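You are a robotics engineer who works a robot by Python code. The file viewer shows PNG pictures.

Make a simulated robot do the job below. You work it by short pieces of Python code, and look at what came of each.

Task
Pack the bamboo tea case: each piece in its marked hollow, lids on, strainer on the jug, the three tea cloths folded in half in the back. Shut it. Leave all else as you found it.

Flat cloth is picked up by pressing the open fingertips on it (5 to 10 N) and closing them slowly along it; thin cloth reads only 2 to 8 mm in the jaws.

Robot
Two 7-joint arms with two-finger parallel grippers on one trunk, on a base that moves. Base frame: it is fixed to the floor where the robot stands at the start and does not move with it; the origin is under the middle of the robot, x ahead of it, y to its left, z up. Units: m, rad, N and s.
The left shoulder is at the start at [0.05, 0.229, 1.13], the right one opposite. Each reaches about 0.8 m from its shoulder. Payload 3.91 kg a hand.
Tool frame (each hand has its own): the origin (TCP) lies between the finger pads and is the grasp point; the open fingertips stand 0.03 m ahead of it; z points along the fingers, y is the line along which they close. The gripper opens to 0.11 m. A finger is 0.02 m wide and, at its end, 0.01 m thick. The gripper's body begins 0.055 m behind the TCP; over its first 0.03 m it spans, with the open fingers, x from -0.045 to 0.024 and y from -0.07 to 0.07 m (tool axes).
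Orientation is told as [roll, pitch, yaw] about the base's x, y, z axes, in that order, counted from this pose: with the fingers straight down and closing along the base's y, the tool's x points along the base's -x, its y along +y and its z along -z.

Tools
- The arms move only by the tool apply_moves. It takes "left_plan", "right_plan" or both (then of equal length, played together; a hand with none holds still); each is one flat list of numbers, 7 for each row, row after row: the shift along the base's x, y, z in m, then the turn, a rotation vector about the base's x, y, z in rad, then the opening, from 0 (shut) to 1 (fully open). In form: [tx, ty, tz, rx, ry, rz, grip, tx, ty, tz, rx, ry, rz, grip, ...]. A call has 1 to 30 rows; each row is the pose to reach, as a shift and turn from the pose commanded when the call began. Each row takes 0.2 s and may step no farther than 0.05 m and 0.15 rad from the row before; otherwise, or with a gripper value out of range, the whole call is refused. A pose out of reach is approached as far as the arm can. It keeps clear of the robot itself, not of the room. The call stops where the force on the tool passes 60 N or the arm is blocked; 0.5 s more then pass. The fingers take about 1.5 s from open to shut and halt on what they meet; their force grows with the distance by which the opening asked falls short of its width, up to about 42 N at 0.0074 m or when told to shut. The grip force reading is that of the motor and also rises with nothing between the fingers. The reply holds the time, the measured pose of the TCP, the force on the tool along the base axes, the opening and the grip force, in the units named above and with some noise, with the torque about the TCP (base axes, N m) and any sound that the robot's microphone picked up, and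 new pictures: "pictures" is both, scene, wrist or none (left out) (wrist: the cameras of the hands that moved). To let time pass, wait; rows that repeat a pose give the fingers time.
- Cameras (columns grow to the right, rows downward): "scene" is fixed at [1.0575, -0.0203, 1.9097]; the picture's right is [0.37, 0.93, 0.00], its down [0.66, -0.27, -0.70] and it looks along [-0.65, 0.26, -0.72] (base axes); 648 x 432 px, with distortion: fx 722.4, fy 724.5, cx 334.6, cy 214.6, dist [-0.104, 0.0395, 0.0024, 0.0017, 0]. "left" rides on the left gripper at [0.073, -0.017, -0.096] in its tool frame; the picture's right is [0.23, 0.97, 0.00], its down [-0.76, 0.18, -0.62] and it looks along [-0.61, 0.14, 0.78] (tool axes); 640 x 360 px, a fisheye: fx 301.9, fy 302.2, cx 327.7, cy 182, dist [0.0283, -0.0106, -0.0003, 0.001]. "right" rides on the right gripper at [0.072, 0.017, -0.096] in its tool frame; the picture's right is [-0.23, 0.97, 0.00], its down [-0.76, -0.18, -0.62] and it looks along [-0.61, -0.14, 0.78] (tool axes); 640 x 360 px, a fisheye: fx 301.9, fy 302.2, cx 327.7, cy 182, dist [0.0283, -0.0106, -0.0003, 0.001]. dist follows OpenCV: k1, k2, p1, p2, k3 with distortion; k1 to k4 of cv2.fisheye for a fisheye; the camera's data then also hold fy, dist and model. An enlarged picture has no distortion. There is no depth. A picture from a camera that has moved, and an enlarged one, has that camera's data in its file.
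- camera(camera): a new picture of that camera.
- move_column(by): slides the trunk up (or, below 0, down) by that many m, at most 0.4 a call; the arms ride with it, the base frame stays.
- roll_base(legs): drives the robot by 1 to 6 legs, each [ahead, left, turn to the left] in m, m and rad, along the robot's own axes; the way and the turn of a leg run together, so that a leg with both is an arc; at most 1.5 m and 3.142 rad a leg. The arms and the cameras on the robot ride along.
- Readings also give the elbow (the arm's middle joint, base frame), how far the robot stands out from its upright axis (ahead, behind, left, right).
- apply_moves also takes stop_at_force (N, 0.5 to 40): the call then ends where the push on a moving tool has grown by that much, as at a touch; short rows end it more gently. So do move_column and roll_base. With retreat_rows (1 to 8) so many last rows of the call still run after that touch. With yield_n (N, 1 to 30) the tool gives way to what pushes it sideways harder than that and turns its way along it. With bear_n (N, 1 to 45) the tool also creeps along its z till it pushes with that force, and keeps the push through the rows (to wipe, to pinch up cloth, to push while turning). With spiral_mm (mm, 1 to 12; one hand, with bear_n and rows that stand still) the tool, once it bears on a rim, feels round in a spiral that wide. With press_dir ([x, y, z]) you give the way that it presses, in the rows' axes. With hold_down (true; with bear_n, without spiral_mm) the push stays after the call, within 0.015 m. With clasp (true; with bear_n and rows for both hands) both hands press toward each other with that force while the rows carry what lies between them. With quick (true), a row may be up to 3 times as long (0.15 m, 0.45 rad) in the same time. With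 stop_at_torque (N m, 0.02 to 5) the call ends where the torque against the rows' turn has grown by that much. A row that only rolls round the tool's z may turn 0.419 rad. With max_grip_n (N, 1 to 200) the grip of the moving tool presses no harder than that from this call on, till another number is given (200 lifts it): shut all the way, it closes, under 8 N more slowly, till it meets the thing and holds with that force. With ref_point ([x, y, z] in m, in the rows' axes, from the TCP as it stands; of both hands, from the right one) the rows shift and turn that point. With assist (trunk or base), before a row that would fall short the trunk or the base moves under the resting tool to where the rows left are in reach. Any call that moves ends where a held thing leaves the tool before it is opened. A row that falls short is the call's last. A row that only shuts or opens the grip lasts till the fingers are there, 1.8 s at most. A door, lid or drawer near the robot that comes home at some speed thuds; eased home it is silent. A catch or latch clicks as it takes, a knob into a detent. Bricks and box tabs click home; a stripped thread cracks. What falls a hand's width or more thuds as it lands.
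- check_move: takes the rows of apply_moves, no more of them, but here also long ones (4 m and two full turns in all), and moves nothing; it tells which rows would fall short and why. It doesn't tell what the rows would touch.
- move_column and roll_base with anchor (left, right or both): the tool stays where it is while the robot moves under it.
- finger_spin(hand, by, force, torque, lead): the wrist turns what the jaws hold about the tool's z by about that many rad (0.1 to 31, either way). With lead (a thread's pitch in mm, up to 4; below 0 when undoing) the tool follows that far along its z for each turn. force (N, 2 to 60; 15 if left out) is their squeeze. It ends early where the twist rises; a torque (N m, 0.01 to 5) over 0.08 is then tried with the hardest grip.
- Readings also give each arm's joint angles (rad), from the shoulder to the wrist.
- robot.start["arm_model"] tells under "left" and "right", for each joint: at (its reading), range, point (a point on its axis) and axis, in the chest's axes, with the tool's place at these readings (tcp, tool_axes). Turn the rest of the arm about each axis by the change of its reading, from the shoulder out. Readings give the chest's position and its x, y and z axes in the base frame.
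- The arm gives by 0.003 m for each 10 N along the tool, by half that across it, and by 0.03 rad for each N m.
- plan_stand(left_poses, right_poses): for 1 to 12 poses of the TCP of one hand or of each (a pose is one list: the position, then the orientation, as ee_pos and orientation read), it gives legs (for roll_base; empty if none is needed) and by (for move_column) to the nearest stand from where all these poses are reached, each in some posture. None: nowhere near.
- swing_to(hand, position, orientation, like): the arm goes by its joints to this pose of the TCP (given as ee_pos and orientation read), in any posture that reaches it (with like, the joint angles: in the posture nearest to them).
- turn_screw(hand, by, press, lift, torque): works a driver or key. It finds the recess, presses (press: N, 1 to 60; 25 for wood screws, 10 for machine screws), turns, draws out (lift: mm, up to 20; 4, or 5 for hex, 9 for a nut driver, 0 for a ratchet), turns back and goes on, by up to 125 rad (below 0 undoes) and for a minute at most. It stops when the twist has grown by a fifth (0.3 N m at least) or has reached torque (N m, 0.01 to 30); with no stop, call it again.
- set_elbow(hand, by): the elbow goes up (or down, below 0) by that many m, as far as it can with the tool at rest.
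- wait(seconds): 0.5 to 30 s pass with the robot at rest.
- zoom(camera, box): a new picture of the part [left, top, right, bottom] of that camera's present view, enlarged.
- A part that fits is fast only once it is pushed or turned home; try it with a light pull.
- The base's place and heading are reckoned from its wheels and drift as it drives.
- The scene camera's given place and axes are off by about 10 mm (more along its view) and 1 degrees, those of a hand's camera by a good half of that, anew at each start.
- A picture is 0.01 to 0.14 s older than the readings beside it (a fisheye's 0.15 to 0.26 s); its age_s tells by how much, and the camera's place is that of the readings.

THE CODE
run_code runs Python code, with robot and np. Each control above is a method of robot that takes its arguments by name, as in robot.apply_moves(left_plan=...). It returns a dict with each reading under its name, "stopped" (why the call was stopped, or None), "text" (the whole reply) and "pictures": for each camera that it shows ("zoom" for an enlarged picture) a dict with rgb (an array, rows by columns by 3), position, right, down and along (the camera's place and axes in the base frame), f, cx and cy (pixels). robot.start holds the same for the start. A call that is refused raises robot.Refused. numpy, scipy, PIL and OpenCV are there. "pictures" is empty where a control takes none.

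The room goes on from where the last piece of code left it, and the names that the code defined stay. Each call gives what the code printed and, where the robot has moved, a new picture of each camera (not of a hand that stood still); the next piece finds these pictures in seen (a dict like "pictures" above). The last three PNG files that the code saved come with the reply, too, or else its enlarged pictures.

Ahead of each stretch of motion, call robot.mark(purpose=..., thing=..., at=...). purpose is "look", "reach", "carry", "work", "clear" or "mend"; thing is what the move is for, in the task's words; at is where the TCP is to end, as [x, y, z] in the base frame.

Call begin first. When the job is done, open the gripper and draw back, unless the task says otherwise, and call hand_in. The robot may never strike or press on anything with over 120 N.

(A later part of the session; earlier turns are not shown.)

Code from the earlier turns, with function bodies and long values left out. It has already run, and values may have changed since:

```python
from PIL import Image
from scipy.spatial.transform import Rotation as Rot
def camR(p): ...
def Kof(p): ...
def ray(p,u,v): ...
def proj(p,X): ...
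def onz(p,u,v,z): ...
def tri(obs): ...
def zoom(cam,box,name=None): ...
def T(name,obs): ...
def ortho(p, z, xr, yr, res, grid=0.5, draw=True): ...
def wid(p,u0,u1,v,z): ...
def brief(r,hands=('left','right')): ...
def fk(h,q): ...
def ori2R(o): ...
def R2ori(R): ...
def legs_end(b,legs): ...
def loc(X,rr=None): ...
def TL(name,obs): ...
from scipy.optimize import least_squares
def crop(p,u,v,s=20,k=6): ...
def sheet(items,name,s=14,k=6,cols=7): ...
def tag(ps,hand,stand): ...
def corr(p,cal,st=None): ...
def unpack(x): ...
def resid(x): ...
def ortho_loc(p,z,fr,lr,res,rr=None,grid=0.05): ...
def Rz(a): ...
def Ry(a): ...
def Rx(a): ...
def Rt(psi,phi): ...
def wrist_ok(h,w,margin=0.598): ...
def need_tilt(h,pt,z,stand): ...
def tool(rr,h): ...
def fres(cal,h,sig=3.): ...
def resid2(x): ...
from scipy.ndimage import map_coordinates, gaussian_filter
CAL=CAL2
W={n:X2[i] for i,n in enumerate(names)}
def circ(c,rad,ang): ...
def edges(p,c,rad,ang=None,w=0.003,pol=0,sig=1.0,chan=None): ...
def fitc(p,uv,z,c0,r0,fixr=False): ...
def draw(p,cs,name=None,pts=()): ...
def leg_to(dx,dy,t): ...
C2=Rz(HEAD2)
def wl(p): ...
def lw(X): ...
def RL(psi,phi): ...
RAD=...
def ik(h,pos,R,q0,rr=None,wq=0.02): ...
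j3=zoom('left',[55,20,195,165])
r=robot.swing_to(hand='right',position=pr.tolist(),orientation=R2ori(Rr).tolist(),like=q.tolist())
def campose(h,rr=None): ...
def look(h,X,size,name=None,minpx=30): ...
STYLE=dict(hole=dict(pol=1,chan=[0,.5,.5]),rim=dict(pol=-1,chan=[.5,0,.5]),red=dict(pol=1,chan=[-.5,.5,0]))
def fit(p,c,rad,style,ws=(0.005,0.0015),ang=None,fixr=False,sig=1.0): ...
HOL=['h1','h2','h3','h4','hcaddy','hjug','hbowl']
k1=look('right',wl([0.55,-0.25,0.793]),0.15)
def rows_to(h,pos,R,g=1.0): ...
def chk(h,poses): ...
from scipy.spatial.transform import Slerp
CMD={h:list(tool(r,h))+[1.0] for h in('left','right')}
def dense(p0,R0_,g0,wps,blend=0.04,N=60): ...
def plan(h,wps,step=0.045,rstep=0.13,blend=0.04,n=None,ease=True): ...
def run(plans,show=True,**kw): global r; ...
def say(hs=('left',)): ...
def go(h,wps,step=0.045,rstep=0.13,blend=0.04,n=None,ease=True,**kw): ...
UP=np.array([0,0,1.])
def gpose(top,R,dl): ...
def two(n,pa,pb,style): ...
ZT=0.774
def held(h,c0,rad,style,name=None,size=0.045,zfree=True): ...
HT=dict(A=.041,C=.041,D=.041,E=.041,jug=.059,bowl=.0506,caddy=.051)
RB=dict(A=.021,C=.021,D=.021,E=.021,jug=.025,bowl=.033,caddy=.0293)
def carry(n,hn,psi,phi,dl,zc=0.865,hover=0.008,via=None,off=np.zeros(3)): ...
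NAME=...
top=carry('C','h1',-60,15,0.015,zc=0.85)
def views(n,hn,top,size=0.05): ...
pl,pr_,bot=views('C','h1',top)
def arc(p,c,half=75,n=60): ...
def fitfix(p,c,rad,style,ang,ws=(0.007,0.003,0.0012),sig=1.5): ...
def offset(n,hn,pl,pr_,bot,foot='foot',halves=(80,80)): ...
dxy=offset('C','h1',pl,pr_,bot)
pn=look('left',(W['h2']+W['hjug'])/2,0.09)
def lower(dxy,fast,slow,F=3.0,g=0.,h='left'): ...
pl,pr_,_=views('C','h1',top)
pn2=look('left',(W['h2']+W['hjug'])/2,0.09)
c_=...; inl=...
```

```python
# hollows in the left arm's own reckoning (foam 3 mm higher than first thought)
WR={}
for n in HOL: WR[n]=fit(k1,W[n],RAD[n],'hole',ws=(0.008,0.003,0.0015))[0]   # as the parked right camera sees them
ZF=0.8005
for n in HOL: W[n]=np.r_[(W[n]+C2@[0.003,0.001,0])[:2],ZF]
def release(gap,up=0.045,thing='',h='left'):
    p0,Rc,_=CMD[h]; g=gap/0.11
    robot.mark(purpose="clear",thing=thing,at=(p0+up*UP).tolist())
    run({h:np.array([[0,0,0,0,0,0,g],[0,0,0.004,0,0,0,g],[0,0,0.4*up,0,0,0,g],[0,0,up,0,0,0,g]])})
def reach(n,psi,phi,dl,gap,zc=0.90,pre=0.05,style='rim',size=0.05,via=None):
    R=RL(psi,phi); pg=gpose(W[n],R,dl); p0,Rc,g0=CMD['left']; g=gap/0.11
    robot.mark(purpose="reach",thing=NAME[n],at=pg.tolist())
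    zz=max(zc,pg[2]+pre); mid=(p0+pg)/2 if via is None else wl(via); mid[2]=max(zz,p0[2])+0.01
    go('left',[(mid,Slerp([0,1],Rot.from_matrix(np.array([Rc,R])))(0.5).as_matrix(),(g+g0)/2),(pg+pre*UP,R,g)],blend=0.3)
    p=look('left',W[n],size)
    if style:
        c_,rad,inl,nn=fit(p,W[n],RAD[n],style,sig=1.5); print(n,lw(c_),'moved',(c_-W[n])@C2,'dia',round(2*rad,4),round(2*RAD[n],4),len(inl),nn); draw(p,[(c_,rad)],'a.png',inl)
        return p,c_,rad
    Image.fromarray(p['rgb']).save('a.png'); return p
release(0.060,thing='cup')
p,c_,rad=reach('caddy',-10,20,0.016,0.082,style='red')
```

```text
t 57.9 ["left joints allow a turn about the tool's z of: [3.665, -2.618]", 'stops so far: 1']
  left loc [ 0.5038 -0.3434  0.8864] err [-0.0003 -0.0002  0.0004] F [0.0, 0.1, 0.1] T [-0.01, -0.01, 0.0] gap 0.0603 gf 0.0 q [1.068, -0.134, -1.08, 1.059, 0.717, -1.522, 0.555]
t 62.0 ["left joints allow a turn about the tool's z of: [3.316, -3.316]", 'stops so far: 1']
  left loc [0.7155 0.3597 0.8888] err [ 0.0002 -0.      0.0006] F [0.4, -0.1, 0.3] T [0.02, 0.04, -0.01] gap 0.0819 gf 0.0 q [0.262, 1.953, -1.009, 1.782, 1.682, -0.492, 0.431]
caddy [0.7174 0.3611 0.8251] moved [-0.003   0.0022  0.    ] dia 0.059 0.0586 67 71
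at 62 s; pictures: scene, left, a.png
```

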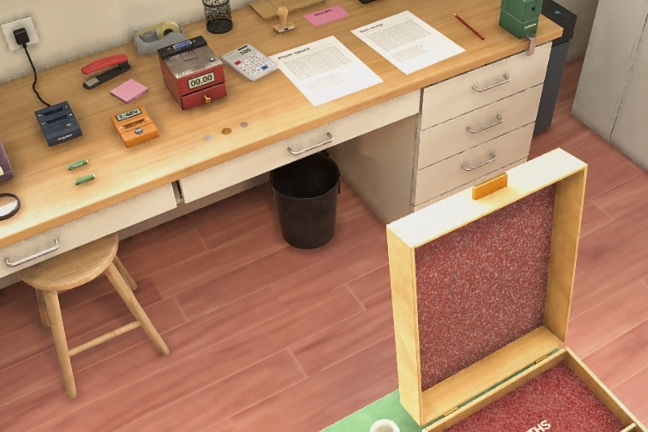

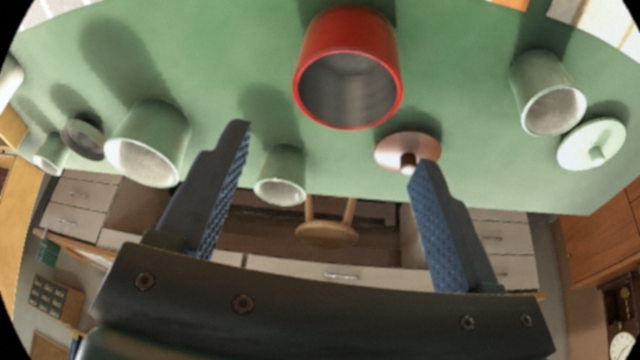

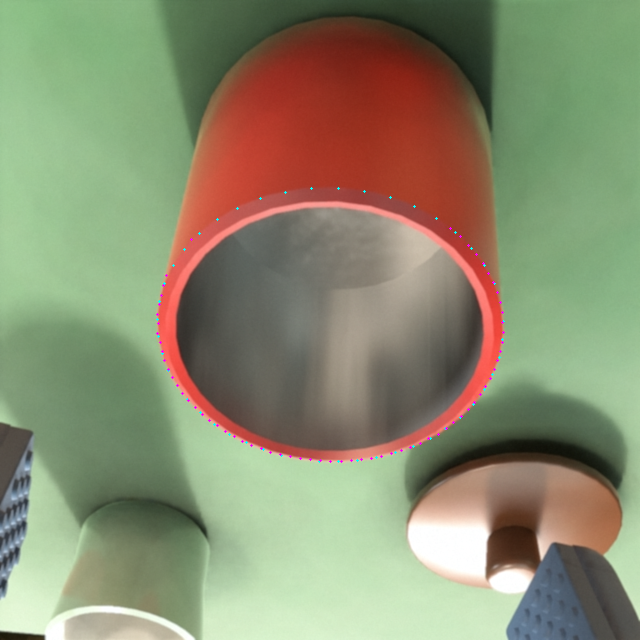

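```python
print('foot r',[round(np.linalg.norm((onz(p,u,v,ZT)-c_)[:2]),4) for u,v in((345,17),(240,62),(455,68))])
VB1=look('left',W['bknob']-[0,0,.01],0.04); VW1=look('left',W['wknob']-[0,0,.01],0.05)
def grasp(n,c_,dl,gap,N=15,pre=0.05):
    W[n]=c_; R=CMD['left'][1]; pg=gpose(c_,R,dl); g=gap/0.11
    robot.mark(purpose="reach",thing=NAME[n],at=pg.tolist())
    rows=plan('left',[(pg+[0,0,0.6*pre],R,(g+CMD['left'][2])/2),(pg,R,g)],step=0.025)
    last=rows[-1].copy(); last[6]=0.
    run({'left':np.vstack([rows,rows[-1],last])},max_grip_n=N)
grasp('caddy',c_,0.016,0.074)
RB['caddy']=0.0290
top=carry('caddy','hcaddy',-60,20,0.016,zc=0.855,hover=0.009)
def offset(n,hn,top,foot='foot',halves=(80,80),size=0.055):
    bot=top-[0,0,HT[n]]; A_=[];b_=[];ims=[]; dR=WR[hn]-W[hn]
    for h,half,sh in zip(('left','right'),halves,(np.zeros(3),dR)):
        p=look(h,W[hn]+sh+[0,0,.015],size); PV[h]=p
        ch,ih,nh=fitfix(p,W[hn]+sh,RAD[hn],'holenear' if foot=='foot' else 'hole',arc(p,W[hn],70)); cb,ib,nb=fitfix(p,bot+sh,RB[n],foot,arc(p,bot,half))
        d=(ch-p['position'])[:2]; d/=np.linalg.norm(d); nn_=np.array([-d[1],d[0]])
        print(h,'hole',lw(ch),len(ih),nh,'foot',lw(cb),len(ib),nb,'along %.4f across %.4f'%((ch-cb)[:2]@d,(ch-cb)[:2]@nn_),'direct',(np.r_[(ch-cb)[:2],0]@C2)[:2])
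        A_.append(nn_); b_.append((ch-cb)[:2]@nn_); ims.append(draw(p,[(ch,RAD[hn]),(cb,RB[n])],pts=np.vstack([ih,ib])))
    Image.fromarray(np.hstack(ims)).save('a.png')
    dxy=np.r_[np.linalg.solve(np.array(A_),b_),0]; print('shift (local)',dxy@C2); return dxy
PV={}
PV['left']=look('left',W['hcaddy']+[0,0,.015],0.055); PV['right']=look('right',WR['hcaddy']+[0,0,.015],0.055)
Image.fromarray(np.hstack([PV['left']['rgb'],PV['right']['rgb']])).save('b.png')
```

```text
foot r [np.float64(0.0287), np.float64(0.0285), np.float64(0.0285)]
t 64.9 ["left joints allow a turn about the tool's z of: [3.491, -2.443]", 'stops so far: 1']
  left loc [0.7125 0.3617 0.8386] err [0.0002 0.0002 0.0004] F [-0.1, -0.3, 0.3] T [0.03, -0.03, -0.03] gap 0.0565 gf 11.9 q [0.202, 1.841, -1.03, 1.723, 1.532, -0.424, 0.539]
t 69.3 ["left joints allow a turn about the tool's z of: [3.491, -2.967]", 'stops so far: 1']
  left loc [ 0.5932 -0.3332  0.8741] err [-0.0001  0.0004  0.0004] F [0.3, 0.3, -0.5] T [-0.03, 0.03, 0.01] gap 0.0565 gf 12.5 q [1.07, -0.059, -0.988, 0.927, 0.684, -1.361, 0.347]
at 69 s; pictures: scene, left, b.png
```

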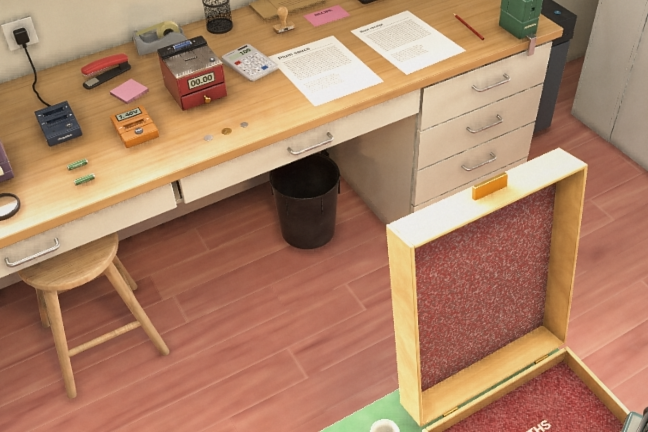

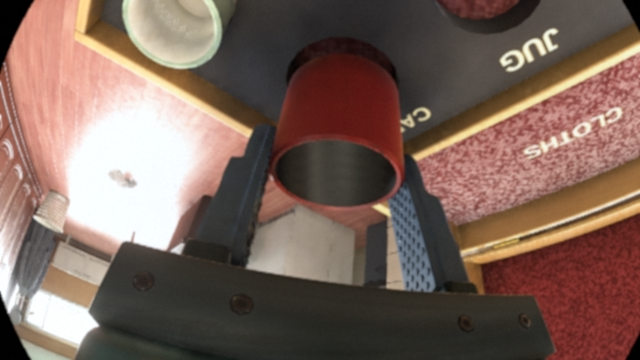

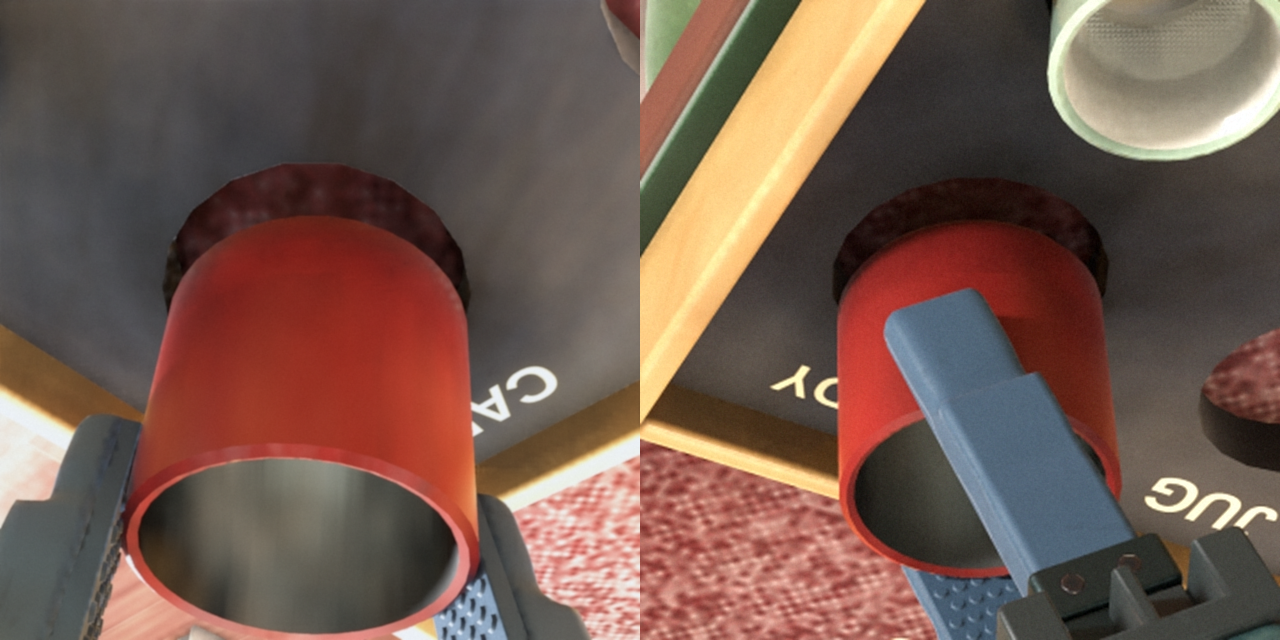

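```python
RB['caddy']=0.0286
dxy=offset('caddy','hcaddy',top,foot='footred')
```

```text
left hole [ 0.5951 -0.3372  0.8005] 60 60 foot [ 0.5976 -0.3376  0.8095] 39 55 along -0.0019 across -0.0017 direct [-0.0025  0.0004]
right hole [ 0.5877 -0.3415  0.7973] 58 58 foot [ 0.5899 -0.3411  0.8063] 49 52 along -0.0021 across 0.0008 direct [-0.0022 -0.0005]
shift (local) [-0.002  -0.0003  0.    ]
at 69 s; pictures: a.png
```

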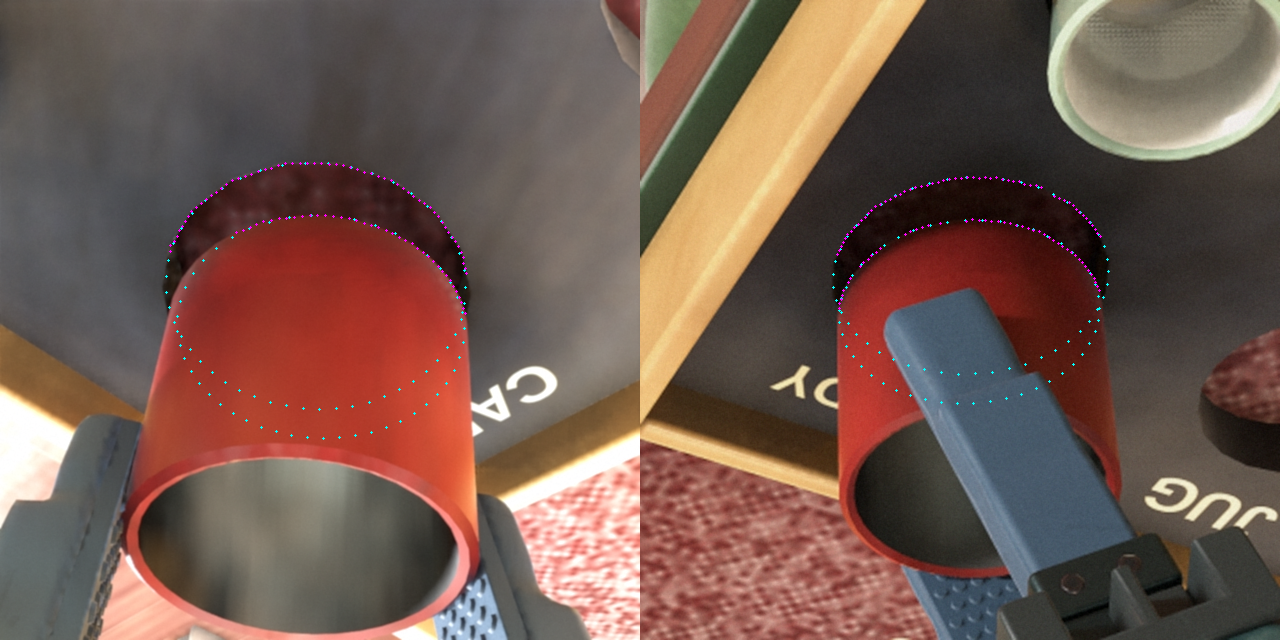

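```python
dxy=C2@np.array([-0.0016,-0.0001,0])
lower(dxy,0.021,0.009)
def seated(n,hn,style='rim',name='a.png'):
    p=look('right',WR[hn]+[0,0,.02],0.06); c0=WR[hn]+[0,0,HT[n]-0.016]; ang=arc(p,c0,55)+np.pi-np.radians(25)
    c_,inl,nn=fitfix(p,c0,RAD[n],style,ang); d=(c0-p['position']); along=(c_-c0)[:2]@d[:2]/np.linalg.norm(d[:2])
    print('rim over seated height by %.4f'%(along*-d[2]/np.linalg.norm(d[:2])),'off',(c_-c0)@C2,len(inl),nn); draw(p,[(c_,RAD[n])],name,inl)
STYLE['redrim']=dict(pol=-1,chan=[1,-.5,-.5])
seated('caddy','hcaddy','redrim')
```

```text
t 71.8 ["left joints allow a turn about the tool's z of: [3.491, -2.967]", 'stops so far: 1', "stopped in row 10 (left hand): the force on the tool changed by as much as was asked; the commanded pose now lies on the row's line, as far along as the tool got"]
  left loc [ 0.591  -0.3331  0.8511] err [0. 0. 0.] F [0.1, 0.0, 0.4] T [-0.01, 0.05, 0.01] gap 0.0565 gf 12.8 q [1.04, -0.07, -0.997, 0.89, 0.667, -1.311, 0.34]
went down 0.02255569669100277
rim over seated height by 0.0021 off [0.001  0.0026 0.    ] 51 53
at 72 s; pictures: scene, left, a.png
```

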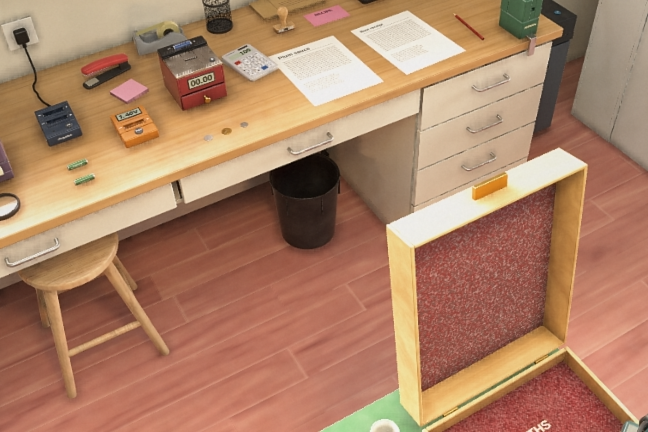

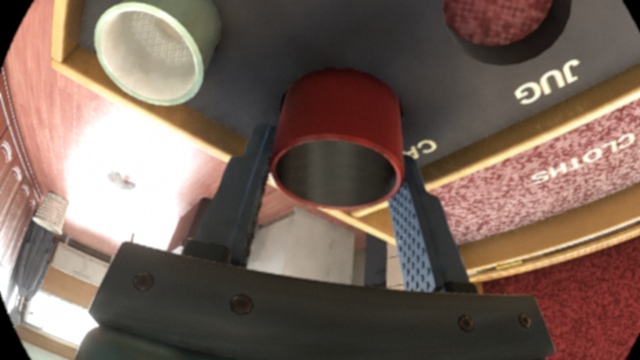

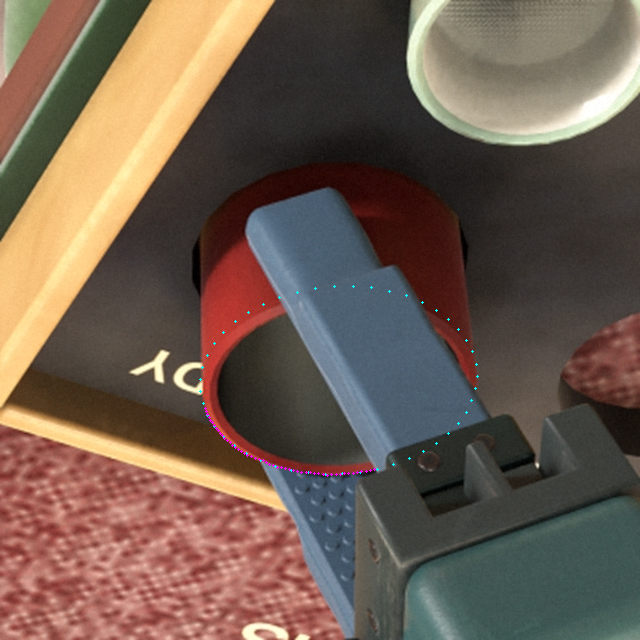

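```python
release(0.070,thing='caddy')
seated('caddy','hcaddy','redrim','b.png')
p,c_,rad=reach('jug',-45,15,0.016,0.080,zc=0.91)
```

```text
t 73.3 ["left joints allow a turn about the tool's z of: [3.491, -2.967]", 'stops so far: 1']
  left loc [ 0.5917 -0.3331  0.8957] err [-0.0007 -0.0001 -0.0004] F [0.0, -0.1, 0.1] T [0.0, -0.01, -0.01] gap 0.0697 gf 0.1 q [1.091, -0.054, -0.965, 0.967, 0.684, -1.417, 0.358]
rim over seated height by 0.0022 off [0.0008 0.0031 0.    ] 35 36
t 75.6 ["left joints allow a turn about the tool's z of: [3.491, -3.84]", 'stops so far: 1']
  left loc [0.7188 0.0004 0.8968] err [-0.0006 -0.0005  0.0001] F [0.2, 0.3, 0.1] T [-0.03, 0.02, 0.0] gap 0.0801 gf 0.1 q [0.717, 0.817, -0.628, 1.663, 0.956, -1.581, 0.321]
jug [ 0.7214 -0.0046  0.8331] moved [ 0.0007 -0.0019  0.    ] dia 0.058 0.0569 85 89
at 76 s; pictures: scene, left, b.png, a.png
```

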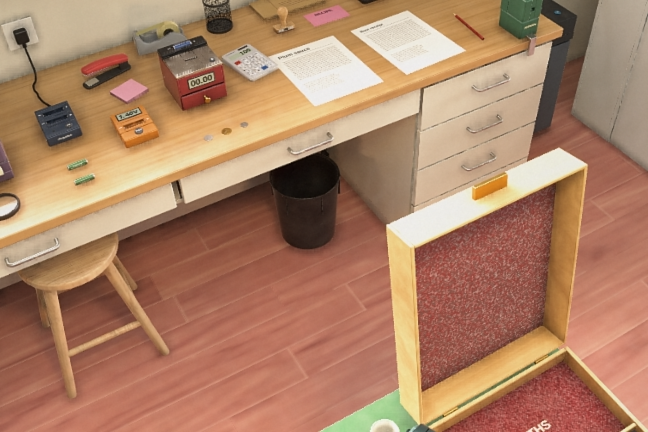

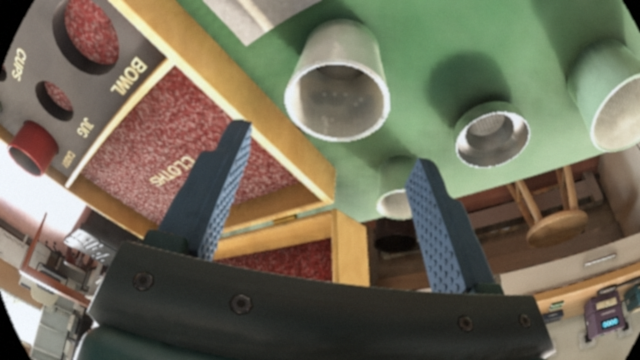

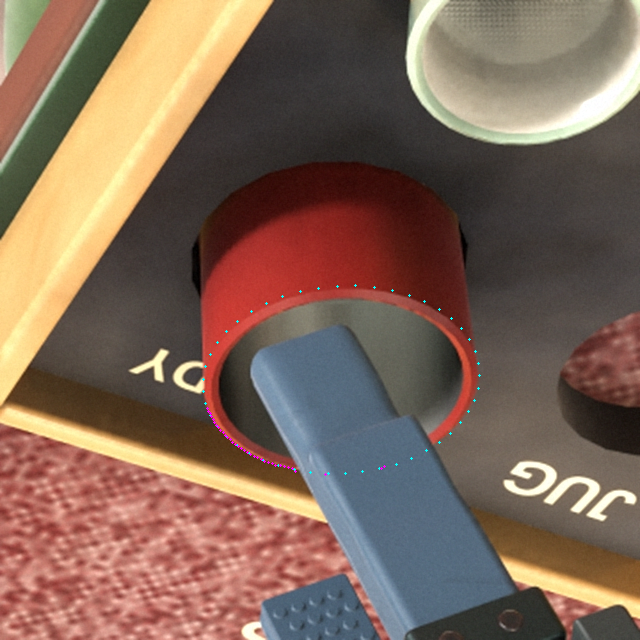

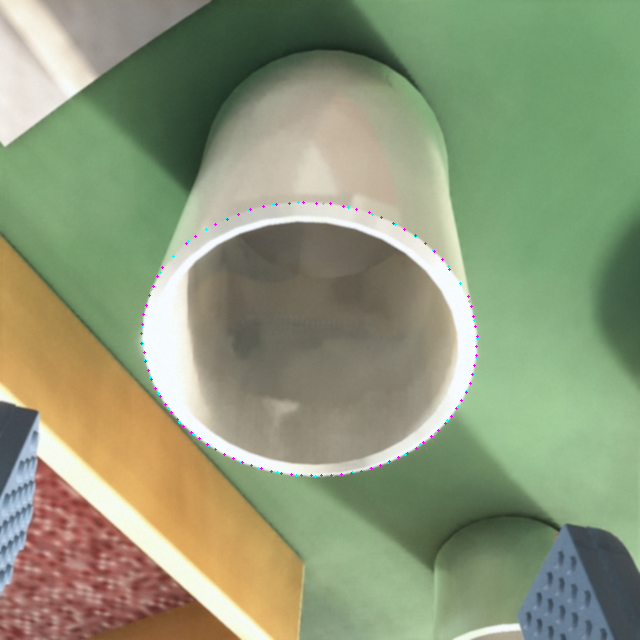

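```python
def refine(n,p,c_,rad,hf=0.46):
    hn=p['position'][2]-c_[2]; dz=(rad-RAD[n]-0.00012)/(rad/hn-RAD[n]/hf)
    cc=p['position']+(c_-p['position'])*(1-dz/hn); RAD[n]=rad*(1-dz/hn); print('dz %.4f'%dz,lw(cc),2*RAD[n]); return cc
c_=refine('jug',p,c_,rad)
VS1=look('left',W['strainer']-[0,0,.01],0.045)
print('foot r',[round(np.linalg.norm((onz(p,u,v,ZT+.001)-c_)[:2]),4) for u,v in((332,49),(245,78),(420,93))])
HT['jug']=c_[2]-ZT-0.001; RB['jug']=0.025
grasp('jug',c_,0.016,0.072)
top=carry('jug','hjug',-60,15,0.016,zc=0.86,hover=0.009)
dxy=offset('jug','hjug',top)
```

```text
dz 0.0028 [ 0.7196 -0.0033  0.8359] 0.0567528795233918
foot r [np.float64(0.0239), np.float64(0.0243), np.float64(0.0244)]
t 78.3 ["left joints allow a turn about the tool's z of: [3.491, -3.84]", 'stops so far: 1']
  left loc [ 0.7174 -0.0007  0.8493] err [-0.0004 -0.0001 -0.0001] F [0.2, 0.2, 0.2] T [-0.02, 0.01, 0.0] gap 0.0536 gf 12.0 q [0.646, 0.794, -0.654, 1.609, 0.904, -1.473, 0.302]
t 80.7 ["left joints allow a turn about the tool's z of: [3.665, -3.142]", 'stops so far: 1']
  left loc [ 0.5919 -0.2406  0.8837] err [-0.0003  0.0001 -0.0002] F [0.1, 0.1, -0.4] T [-0.01, 0.01, 0.0] gap 0.0536 gf 11.9 q [0.955, 0.201, -0.941, 1.361, 0.754, -1.593, 0.408]
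left hole [ 0.5902 -0.244   0.8005] 56 59 foot [ 0.5957 -0.2452  0.8095] 49 60 along -0.0045 across -0.0035 direct [-0.0055  0.0013]
right hole [ 0.5853 -0.2503  0.7973] 55 58 foot [ 0.5835 -0.255   0.8063] 20 33 along 0.0046 across 0.0022 direct [0.0018 0.0047]
shift (local) [-0.0039 -0.0007  0.    ]
at 81 s; pictures: scene, left, a.png
```

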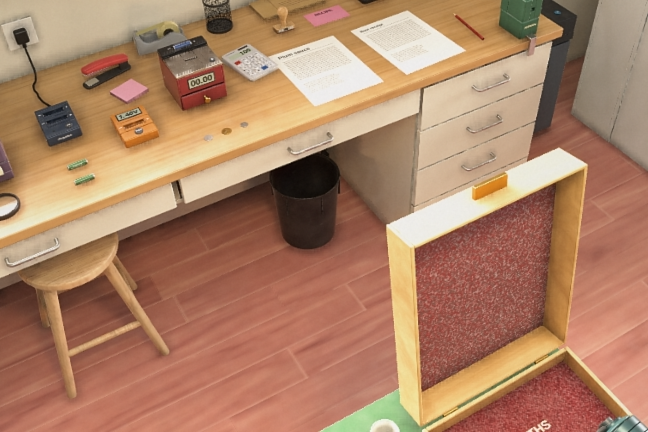

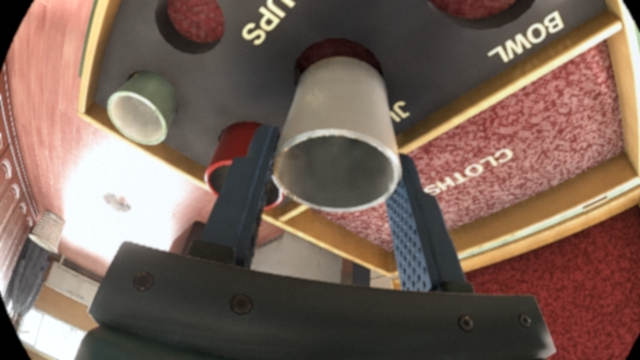

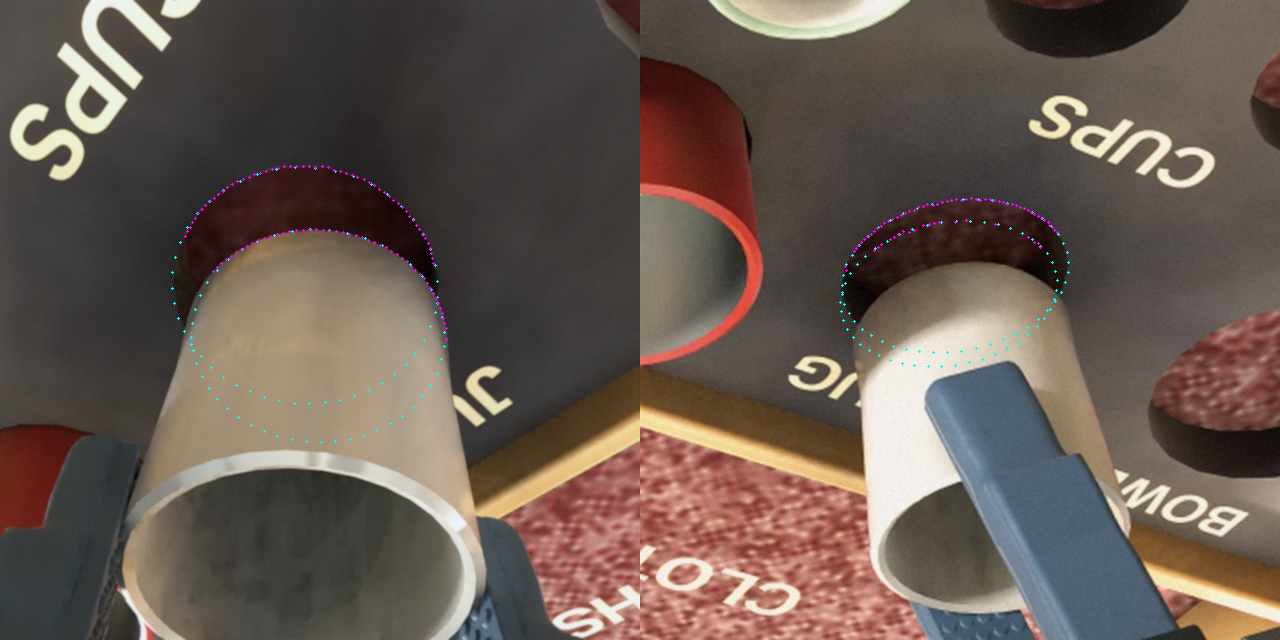

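```python
def offset(n,hn,top,foot='foot',halves=(80,80),size=0.055,hole='holenear',init=(0,0)):
    bot=top-[0,0,HT[n]]; A_=[];b_=[];ims=[]; dR=WR[hn]-W[hn]
    for h,half,sh in zip(('left','right'),halves,(np.zeros(3),dR)):
        p=look(h,W[hn]+sh+[0,0,.015],size); PV[h]=p
        ch,ih,nh=fitfix(p,W[hn]+sh,RAD[hn],hole,arc(p,W[hn],70)); cb,ib,nb=fitfix(p,bot+sh+C2@[init[0],init[1],0],RB[n],foot,arc(p,bot,half),ws=(0.012,0.004,0.0015))
        d=(ch-p['position'])[:2]; d/=np.linalg.norm(d); nn_=np.array([-d[1],d[0]])
        print(h,'hole',lw(ch),len(ih),nh,'foot',lw(cb),len(ib),nb,'along %.4f across %.4f'%((ch-cb)[:2]@d,(ch-cb)[:2]@nn_),'direct',(np.r_[(ch-cb)[:2],0]@C2)[:2])
        A_.append(nn_); b_.append((ch-cb)[:2]@nn_); ims.append(draw(p,[(ch,RAD[hn]),(cb,RB[n])],pts=np.vstack([ih,ib])))
    Image.fromarray(np.hstack(ims)).save('a.png')
    dxy=np.r_[np.linalg.solve(np.array(A_),b_),0]; print('shift (local)',dxy@C2); return dxy
dxy=offset('jug','hjug',top,init=(0.003,0.001))
```

```text
left hole [ 0.5902 -0.2439  0.8005] 57 59 foot [ 0.5956 -0.2453  0.8095] 51 60 along -0.0045 across -0.0033 direct [-0.0054  0.0014]
right hole [ 0.5853 -0.2503  0.7973] 59 60 foot [ 0.5934 -0.2446  0.8063] 60 60 along -0.0098 across 0.0014 direct [-0.0081 -0.0057]
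shift (local) [-0.0033 -0.0012  0.    ]
at 81 s; pictures: a.png
```

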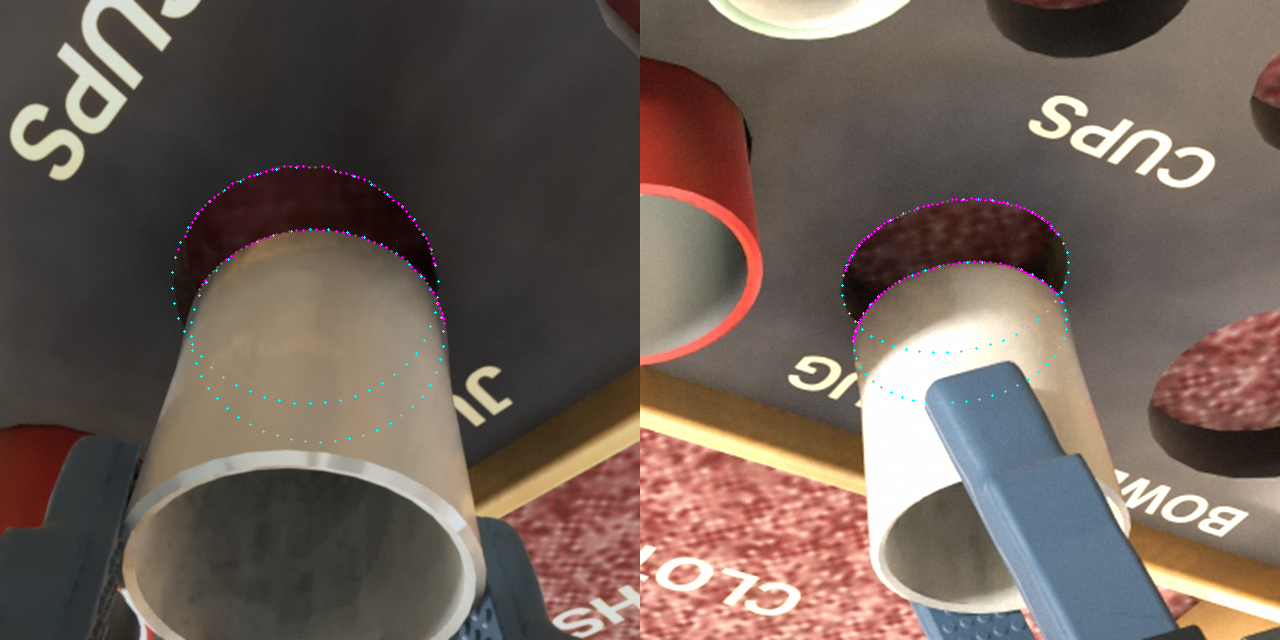

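```python
lower(dxy,0.025,0.010)
seated('jug','hjug')
```

```text
t 83.2 ["left joints allow a turn about the tool's z of: [3.665, -3.142]", 'stops so far: 1', "stopped in row 10 (left hand): the force on the tool changed by as much as was asked; the commanded pose now lies on the row's line, as far along as the tool got"]
  left loc [ 0.5893 -0.2413  0.8589] err [0. 0. 0.] F [0.0, 0.0, 0.6] T [-0.04, 0.01, 0.0] gap 0.0536 gf 11.9 q [0.918, 0.195, -0.956, 1.333, 0.728, -1.541, 0.401]
went down 0.02502738166851537
rim over seated height by 0.0001 off [-0.0011  0.0013  0.    ] 50 55
at 83 s; pictures: scene, left, a.png
```

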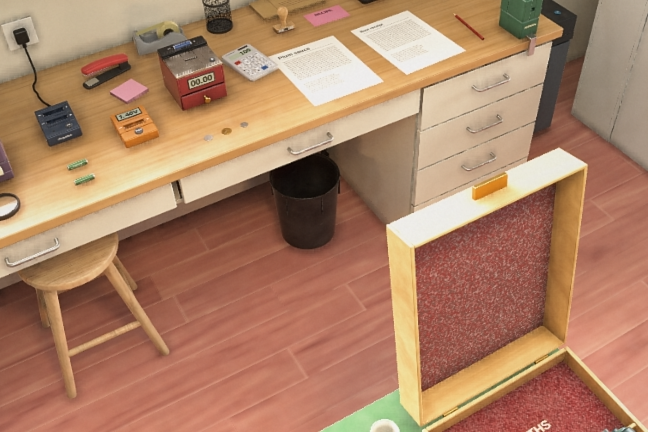

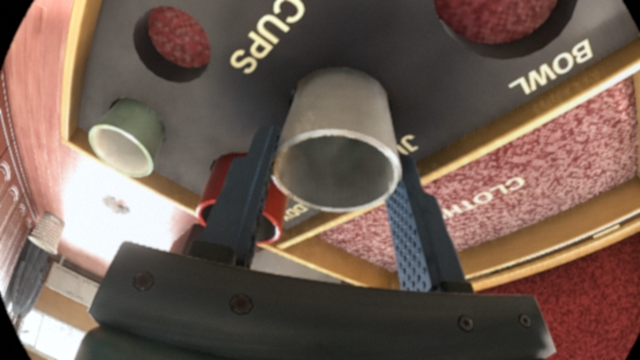

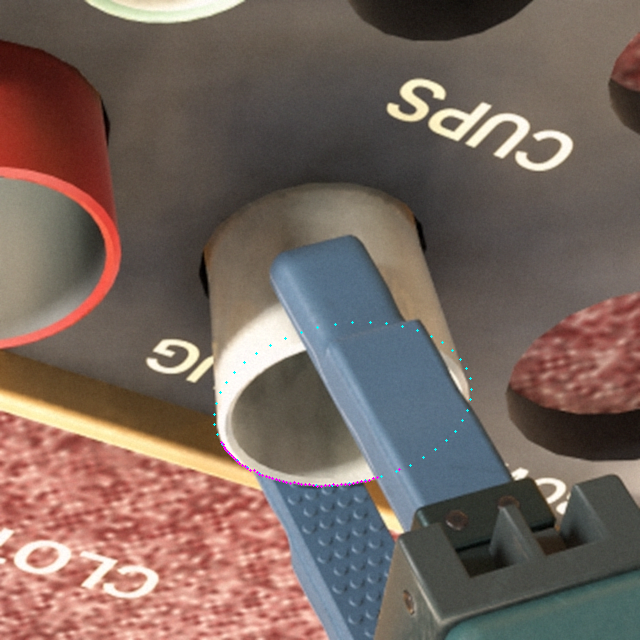

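```python
release(0.068,thing='jug')
p,c_,rad=reach('bowl',-25,15,0.016,0.100,zc=0.91,size=0.06)
c_=refine('bowl',p,c_,rad)
```

```text
t 84.7 ["left joints allow a turn about the tool's z of: [3.665, -3.142]", 'stops so far: 1']
  left loc [ 0.5889 -0.2411  0.9033] err [ 0.0004 -0.0002 -0.0006] F [0.2, 0.1, 0.0] T [0.0, 0.03, 0.0] gap 0.0677 gf 0.1 q [0.976, 0.197, -0.922, 1.389, 0.763, -1.644, 0.422]
t 87.6 ["left joints allow a turn about the tool's z of: [3.316, -4.189]", 'stops so far: 1']
  left loc [0.8098 0.1871 0.8884] err [ 0.0005 -0.0004  0.0003] F [0.1, 0.2, 0.1] T [-0.02, 0.0, 0.01] gap 0.0986 gf 0.0 q [0.524, 1.101, -0.405, 1.422, 1.084, -1.414, 0.218]
bowl [0.8142 0.1839 0.8246] moved [ 0.0007 -0.0012  0.    ] dia 0.0789 0.0771 89 90
dz 0.0036 [0.8114 0.1847 0.8282] 0.0767405985473616
at 88 s; pictures: scene, left, a.png
```

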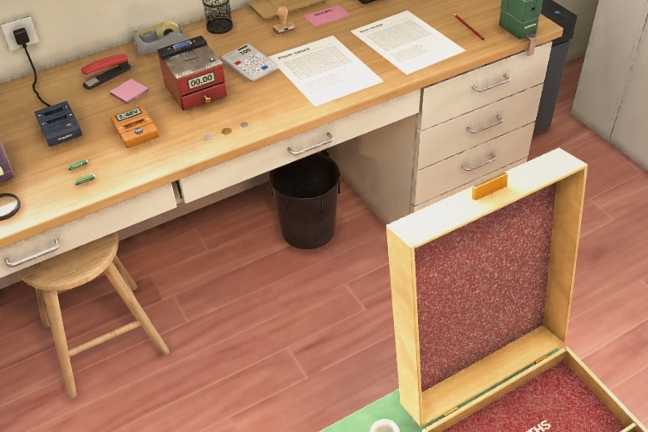

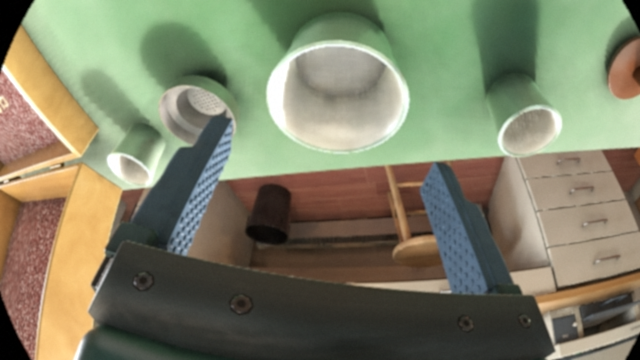

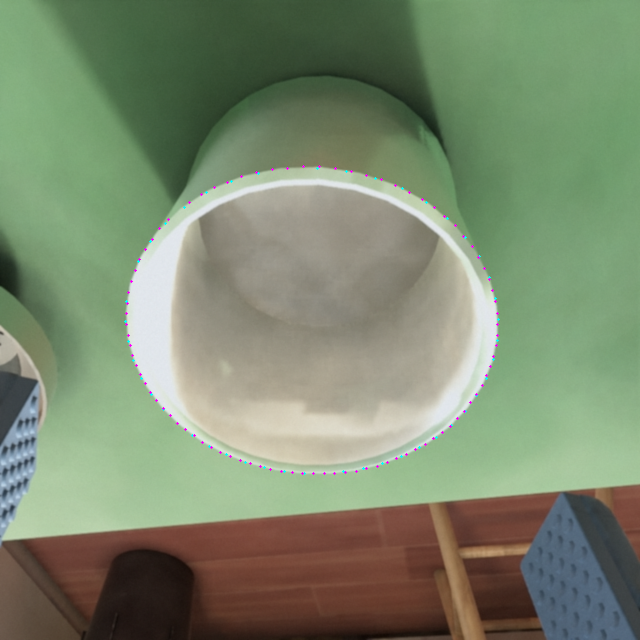

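```python
print('foot r',[round(np.linalg.norm((onz(p,u,v,ZT+.003)-c_)[:2]),4) for u,v in((322,75),(235,105),(415,111))])
HT['bowl']=c_[2]-ZT-0.003; RB['bowl']=0.033
VA1=look('left',W['A'],0.04); VB2=look('left',W['bknob'],0.04)
grasp('bowl',c_,0.016,0.092,N=18)
top=carry('bowl','hbowl',-55,15,0.016,zc=0.86,hover=0.007,off=C2@[-0.003,0,0])
dxy=offset('bowl','hbowl',top,size=0.06)
```

```text
foot r [np.float64(0.0325), np.float64(0.0325), np.float64(0.0329)]
t 90.0 ["left joints allow a turn about the tool's z of: [3.316, -4.189]", 'stops so far: 1']
  left loc [0.8078 0.1861 0.8414] err [ 0.0003  0.0001 -0.0003] F [-0.2, 0.3, 0.1] T [0.02, -0.01, 0.0] gap 0.0743 gf 15.6 q [0.463, 1.056, -0.424, 1.37, 1.047, -1.312, 0.204]
t 93.1 ["left joints allow a turn about the tool's z of: [3.84, -3.142]", 'stops so far: 1']
  left loc [ 0.5861 -0.1382  0.8714] err [ 0.0004  0.     -0.0008] F [0.2, 0.1, -0.8] T [-0.02, 0.01, 0.01] gap 0.0743 gf 14.9 q [0.764, 0.476, -0.873, 1.758, 0.75, -1.663, 0.539]
left hole [ 0.5882 -0.142   0.8005] 47 54 foot [ 0.5892 -0.1416  0.8075] 54 60 along -0.0005 across -0.0009 direct [-0.001  -0.0003]
right hole [ 0.5826 -0.1496  0.7968] 57 60 foot [ 0.5834 -0.1484  0.8038] 42 60 along -0.0014 across -0.0002 direct [-0.0008 -0.0012]
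shift (local) [-0.0004 -0.0008  0.    ]
at 93 s; pictures: scene, left, a.png
```

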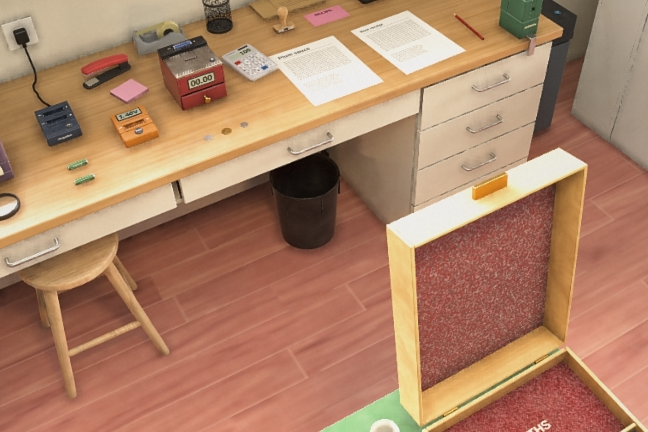

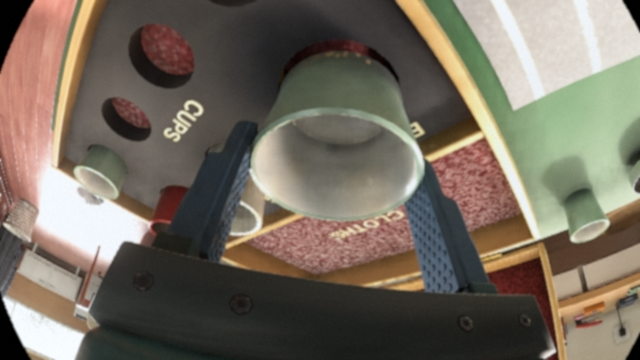

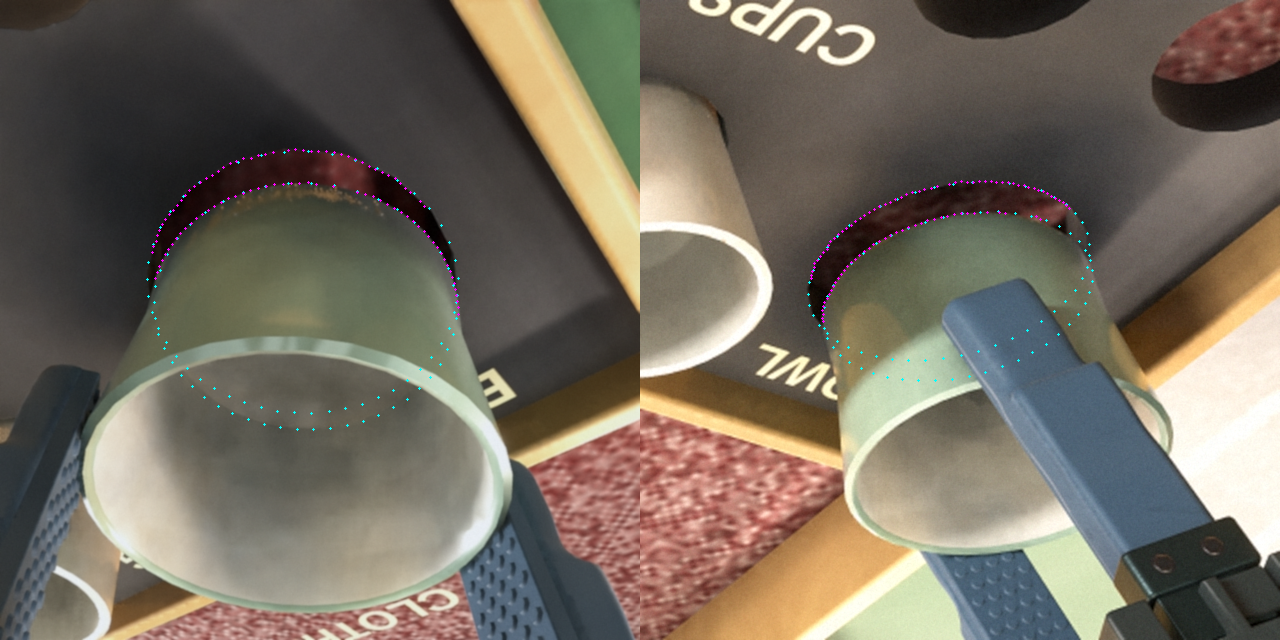

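```python
lower(dxy,0.019,0.010)
seated('bowl','hbowl')
```

```text
t 95.5 ["left joints allow a turn about the tool's z of: [3.84, -3.142]", 'stops so far: 1', "stopped in row 10 (left hand): the force on the tool changed by as much as was asked; the commanded pose now lies on the row's line, as far along as the tool got"]
  left loc [ 0.5853 -0.1396  0.8511] err [0. 0. 0.] F [0.3, 0.0, 0.5] T [-0.01, 0.01, 0.0] gap 0.0743 gf 14.8 q [0.735, 0.471, -0.89, 1.728, 0.723, -1.614, 0.531]
went down 0.021121222904682657
rim over seated height by 0.0009 off [-0.0005  0.0021  0.    ] 32 44
at 96 s; pictures: scene, left, a.png
```

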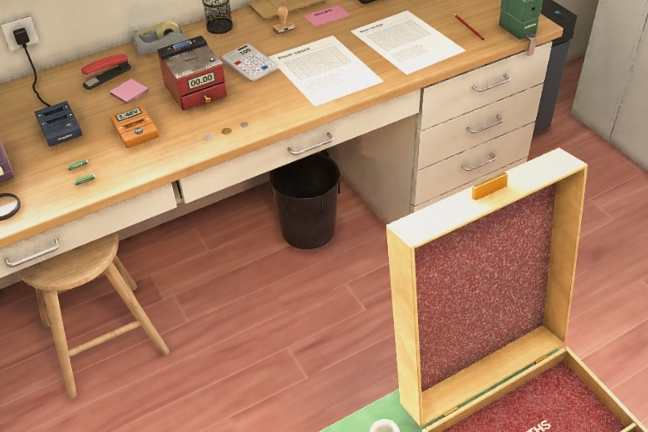

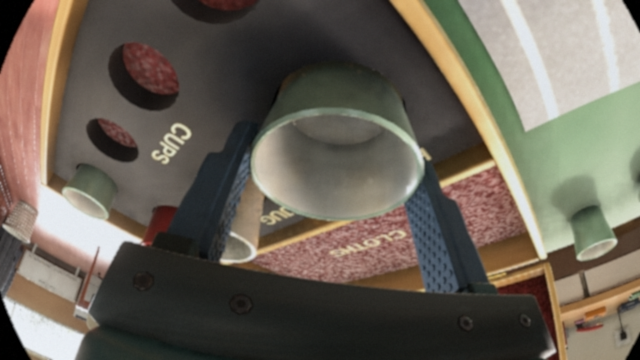

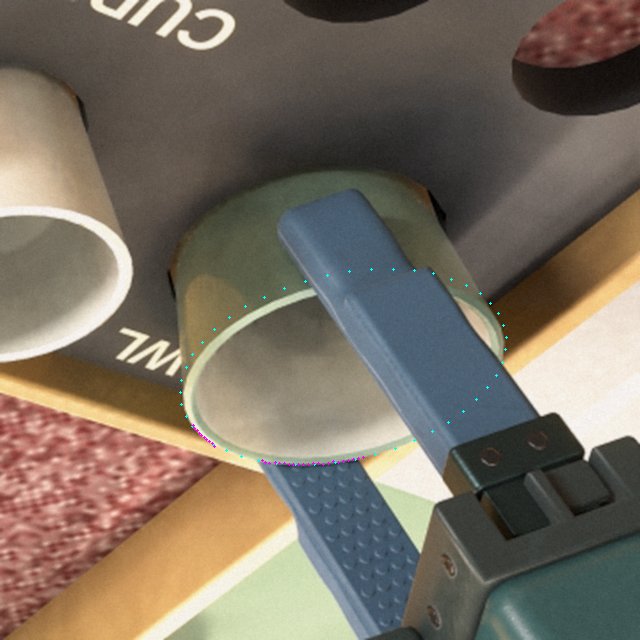

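```python
release(0.088,thing='bowl')
p,c_,rad=reach('D',0,15,0.015,0.074,zc=0.90)
c_=refine('D',p,c_,rad)
VW2=look('left',W['wknob']-[0,0,.01],0.05)
```

```text
t 97.0 ["left joints allow a turn about the tool's z of: [3.84, -3.142]", 'stops so far: 1']
  left loc [ 0.5857 -0.1391  0.8967] err [-0.0004 -0.0005  0.0006] F [0.1, 0.1, 0.1] T [-0.01, 0.01, 0.0] gap 0.0884 gf 0.0 q [0.799, 0.469, -0.848, 1.784, 0.778, -1.724, 0.552]
t 100.8 ["left joints allow a turn about the tool's z of: [2.967, -3.491]", 'stops so far: 1']
  left loc [0.7122 0.4916 0.8795] err [-0.     -0.0002 -0.0003] F [0.0, 0.2, 0.3] T [0.0, 0.0, -0.01] gap 0.0734 gf 0.1 q [0.447, 1.918, -1.306, 1.426, 2.166, -0.602, -0.066]
D [0.7108 0.4904 0.8153] moved [-0.0052 -0.001   0.    ] dia 0.0487 0.0485 90 90
dz -0.0000 [0.7108 0.4904 0.8153] 0.04872982585918396
at 101 s; pictures: scene, left, a.png
```

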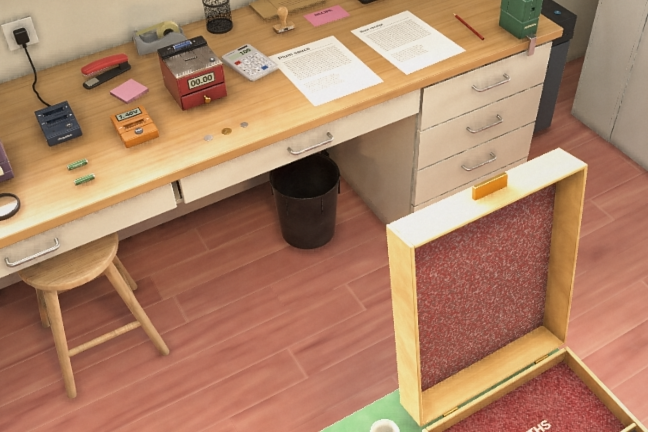

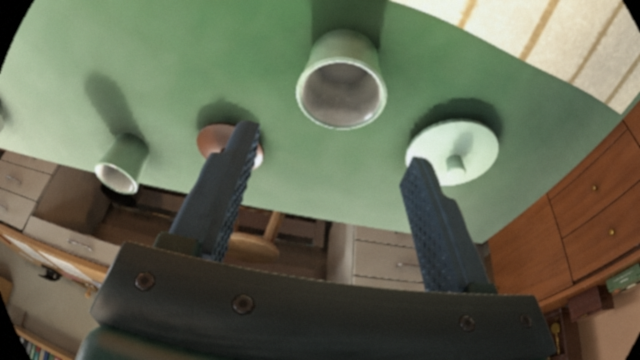

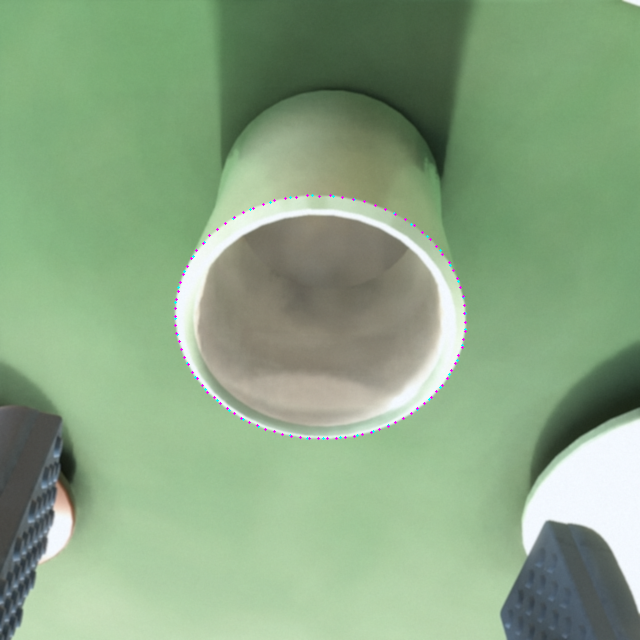

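```python
grasp('D',c_,0.015,0.066)
top=carry('D','h2',-60,15,0.015,zc=0.86,hover=0.007,off=C2@[-0.001,0,0])
dxy=offset('D','h2',top,size=0.05)
```

```text
t 103.9 ["left joints allow a turn about the tool's z of: [2.967, -3.491]", 'stops so far: 1']
  left loc [0.7075 0.4908 0.8294] err [-0.0005 -0.0004 -0.0004] F [-0.1, 0.2, 0.3] T [-0.02, -0.02, -0.01] gap 0.0463 gf 12.4 q [0.433, 1.82, -1.375, 1.381, 2.155, -0.499, -0.066]
t 109.5 ["left joints allow a turn about the tool's z of: [3.84, -2.967]", 'stops so far: 1']
  left loc [ 0.501  -0.2697  0.8627] err [-0.0003 -0.0006 -0.0003] F [0.1, 0.2, -0.2] T [-0.02, -0.01, 0.0] gap 0.0463 gf 13.0 q [1.049, 0.148, -1.271, 1.44, 0.853, -1.497, 0.737]
left hole [ 0.5025 -0.2722  0.8005] 58 59 foot [ 0.5047 -0.2746  0.8075] 56 60 along -0.0033 across -0.0001 direct [-0.0022  0.0024]
right hole [ 0.4965 -0.2793  0.7972] 60 60 foot [ 0.4991 -0.2767  0.8042] 60 60 along -0.0037 across 0.0003 direct [-0.0026 -0.0026]
shift (local) [-0.0003  0.0002  0.    ]
at 110 s; pictures: scene, left, a.png
```

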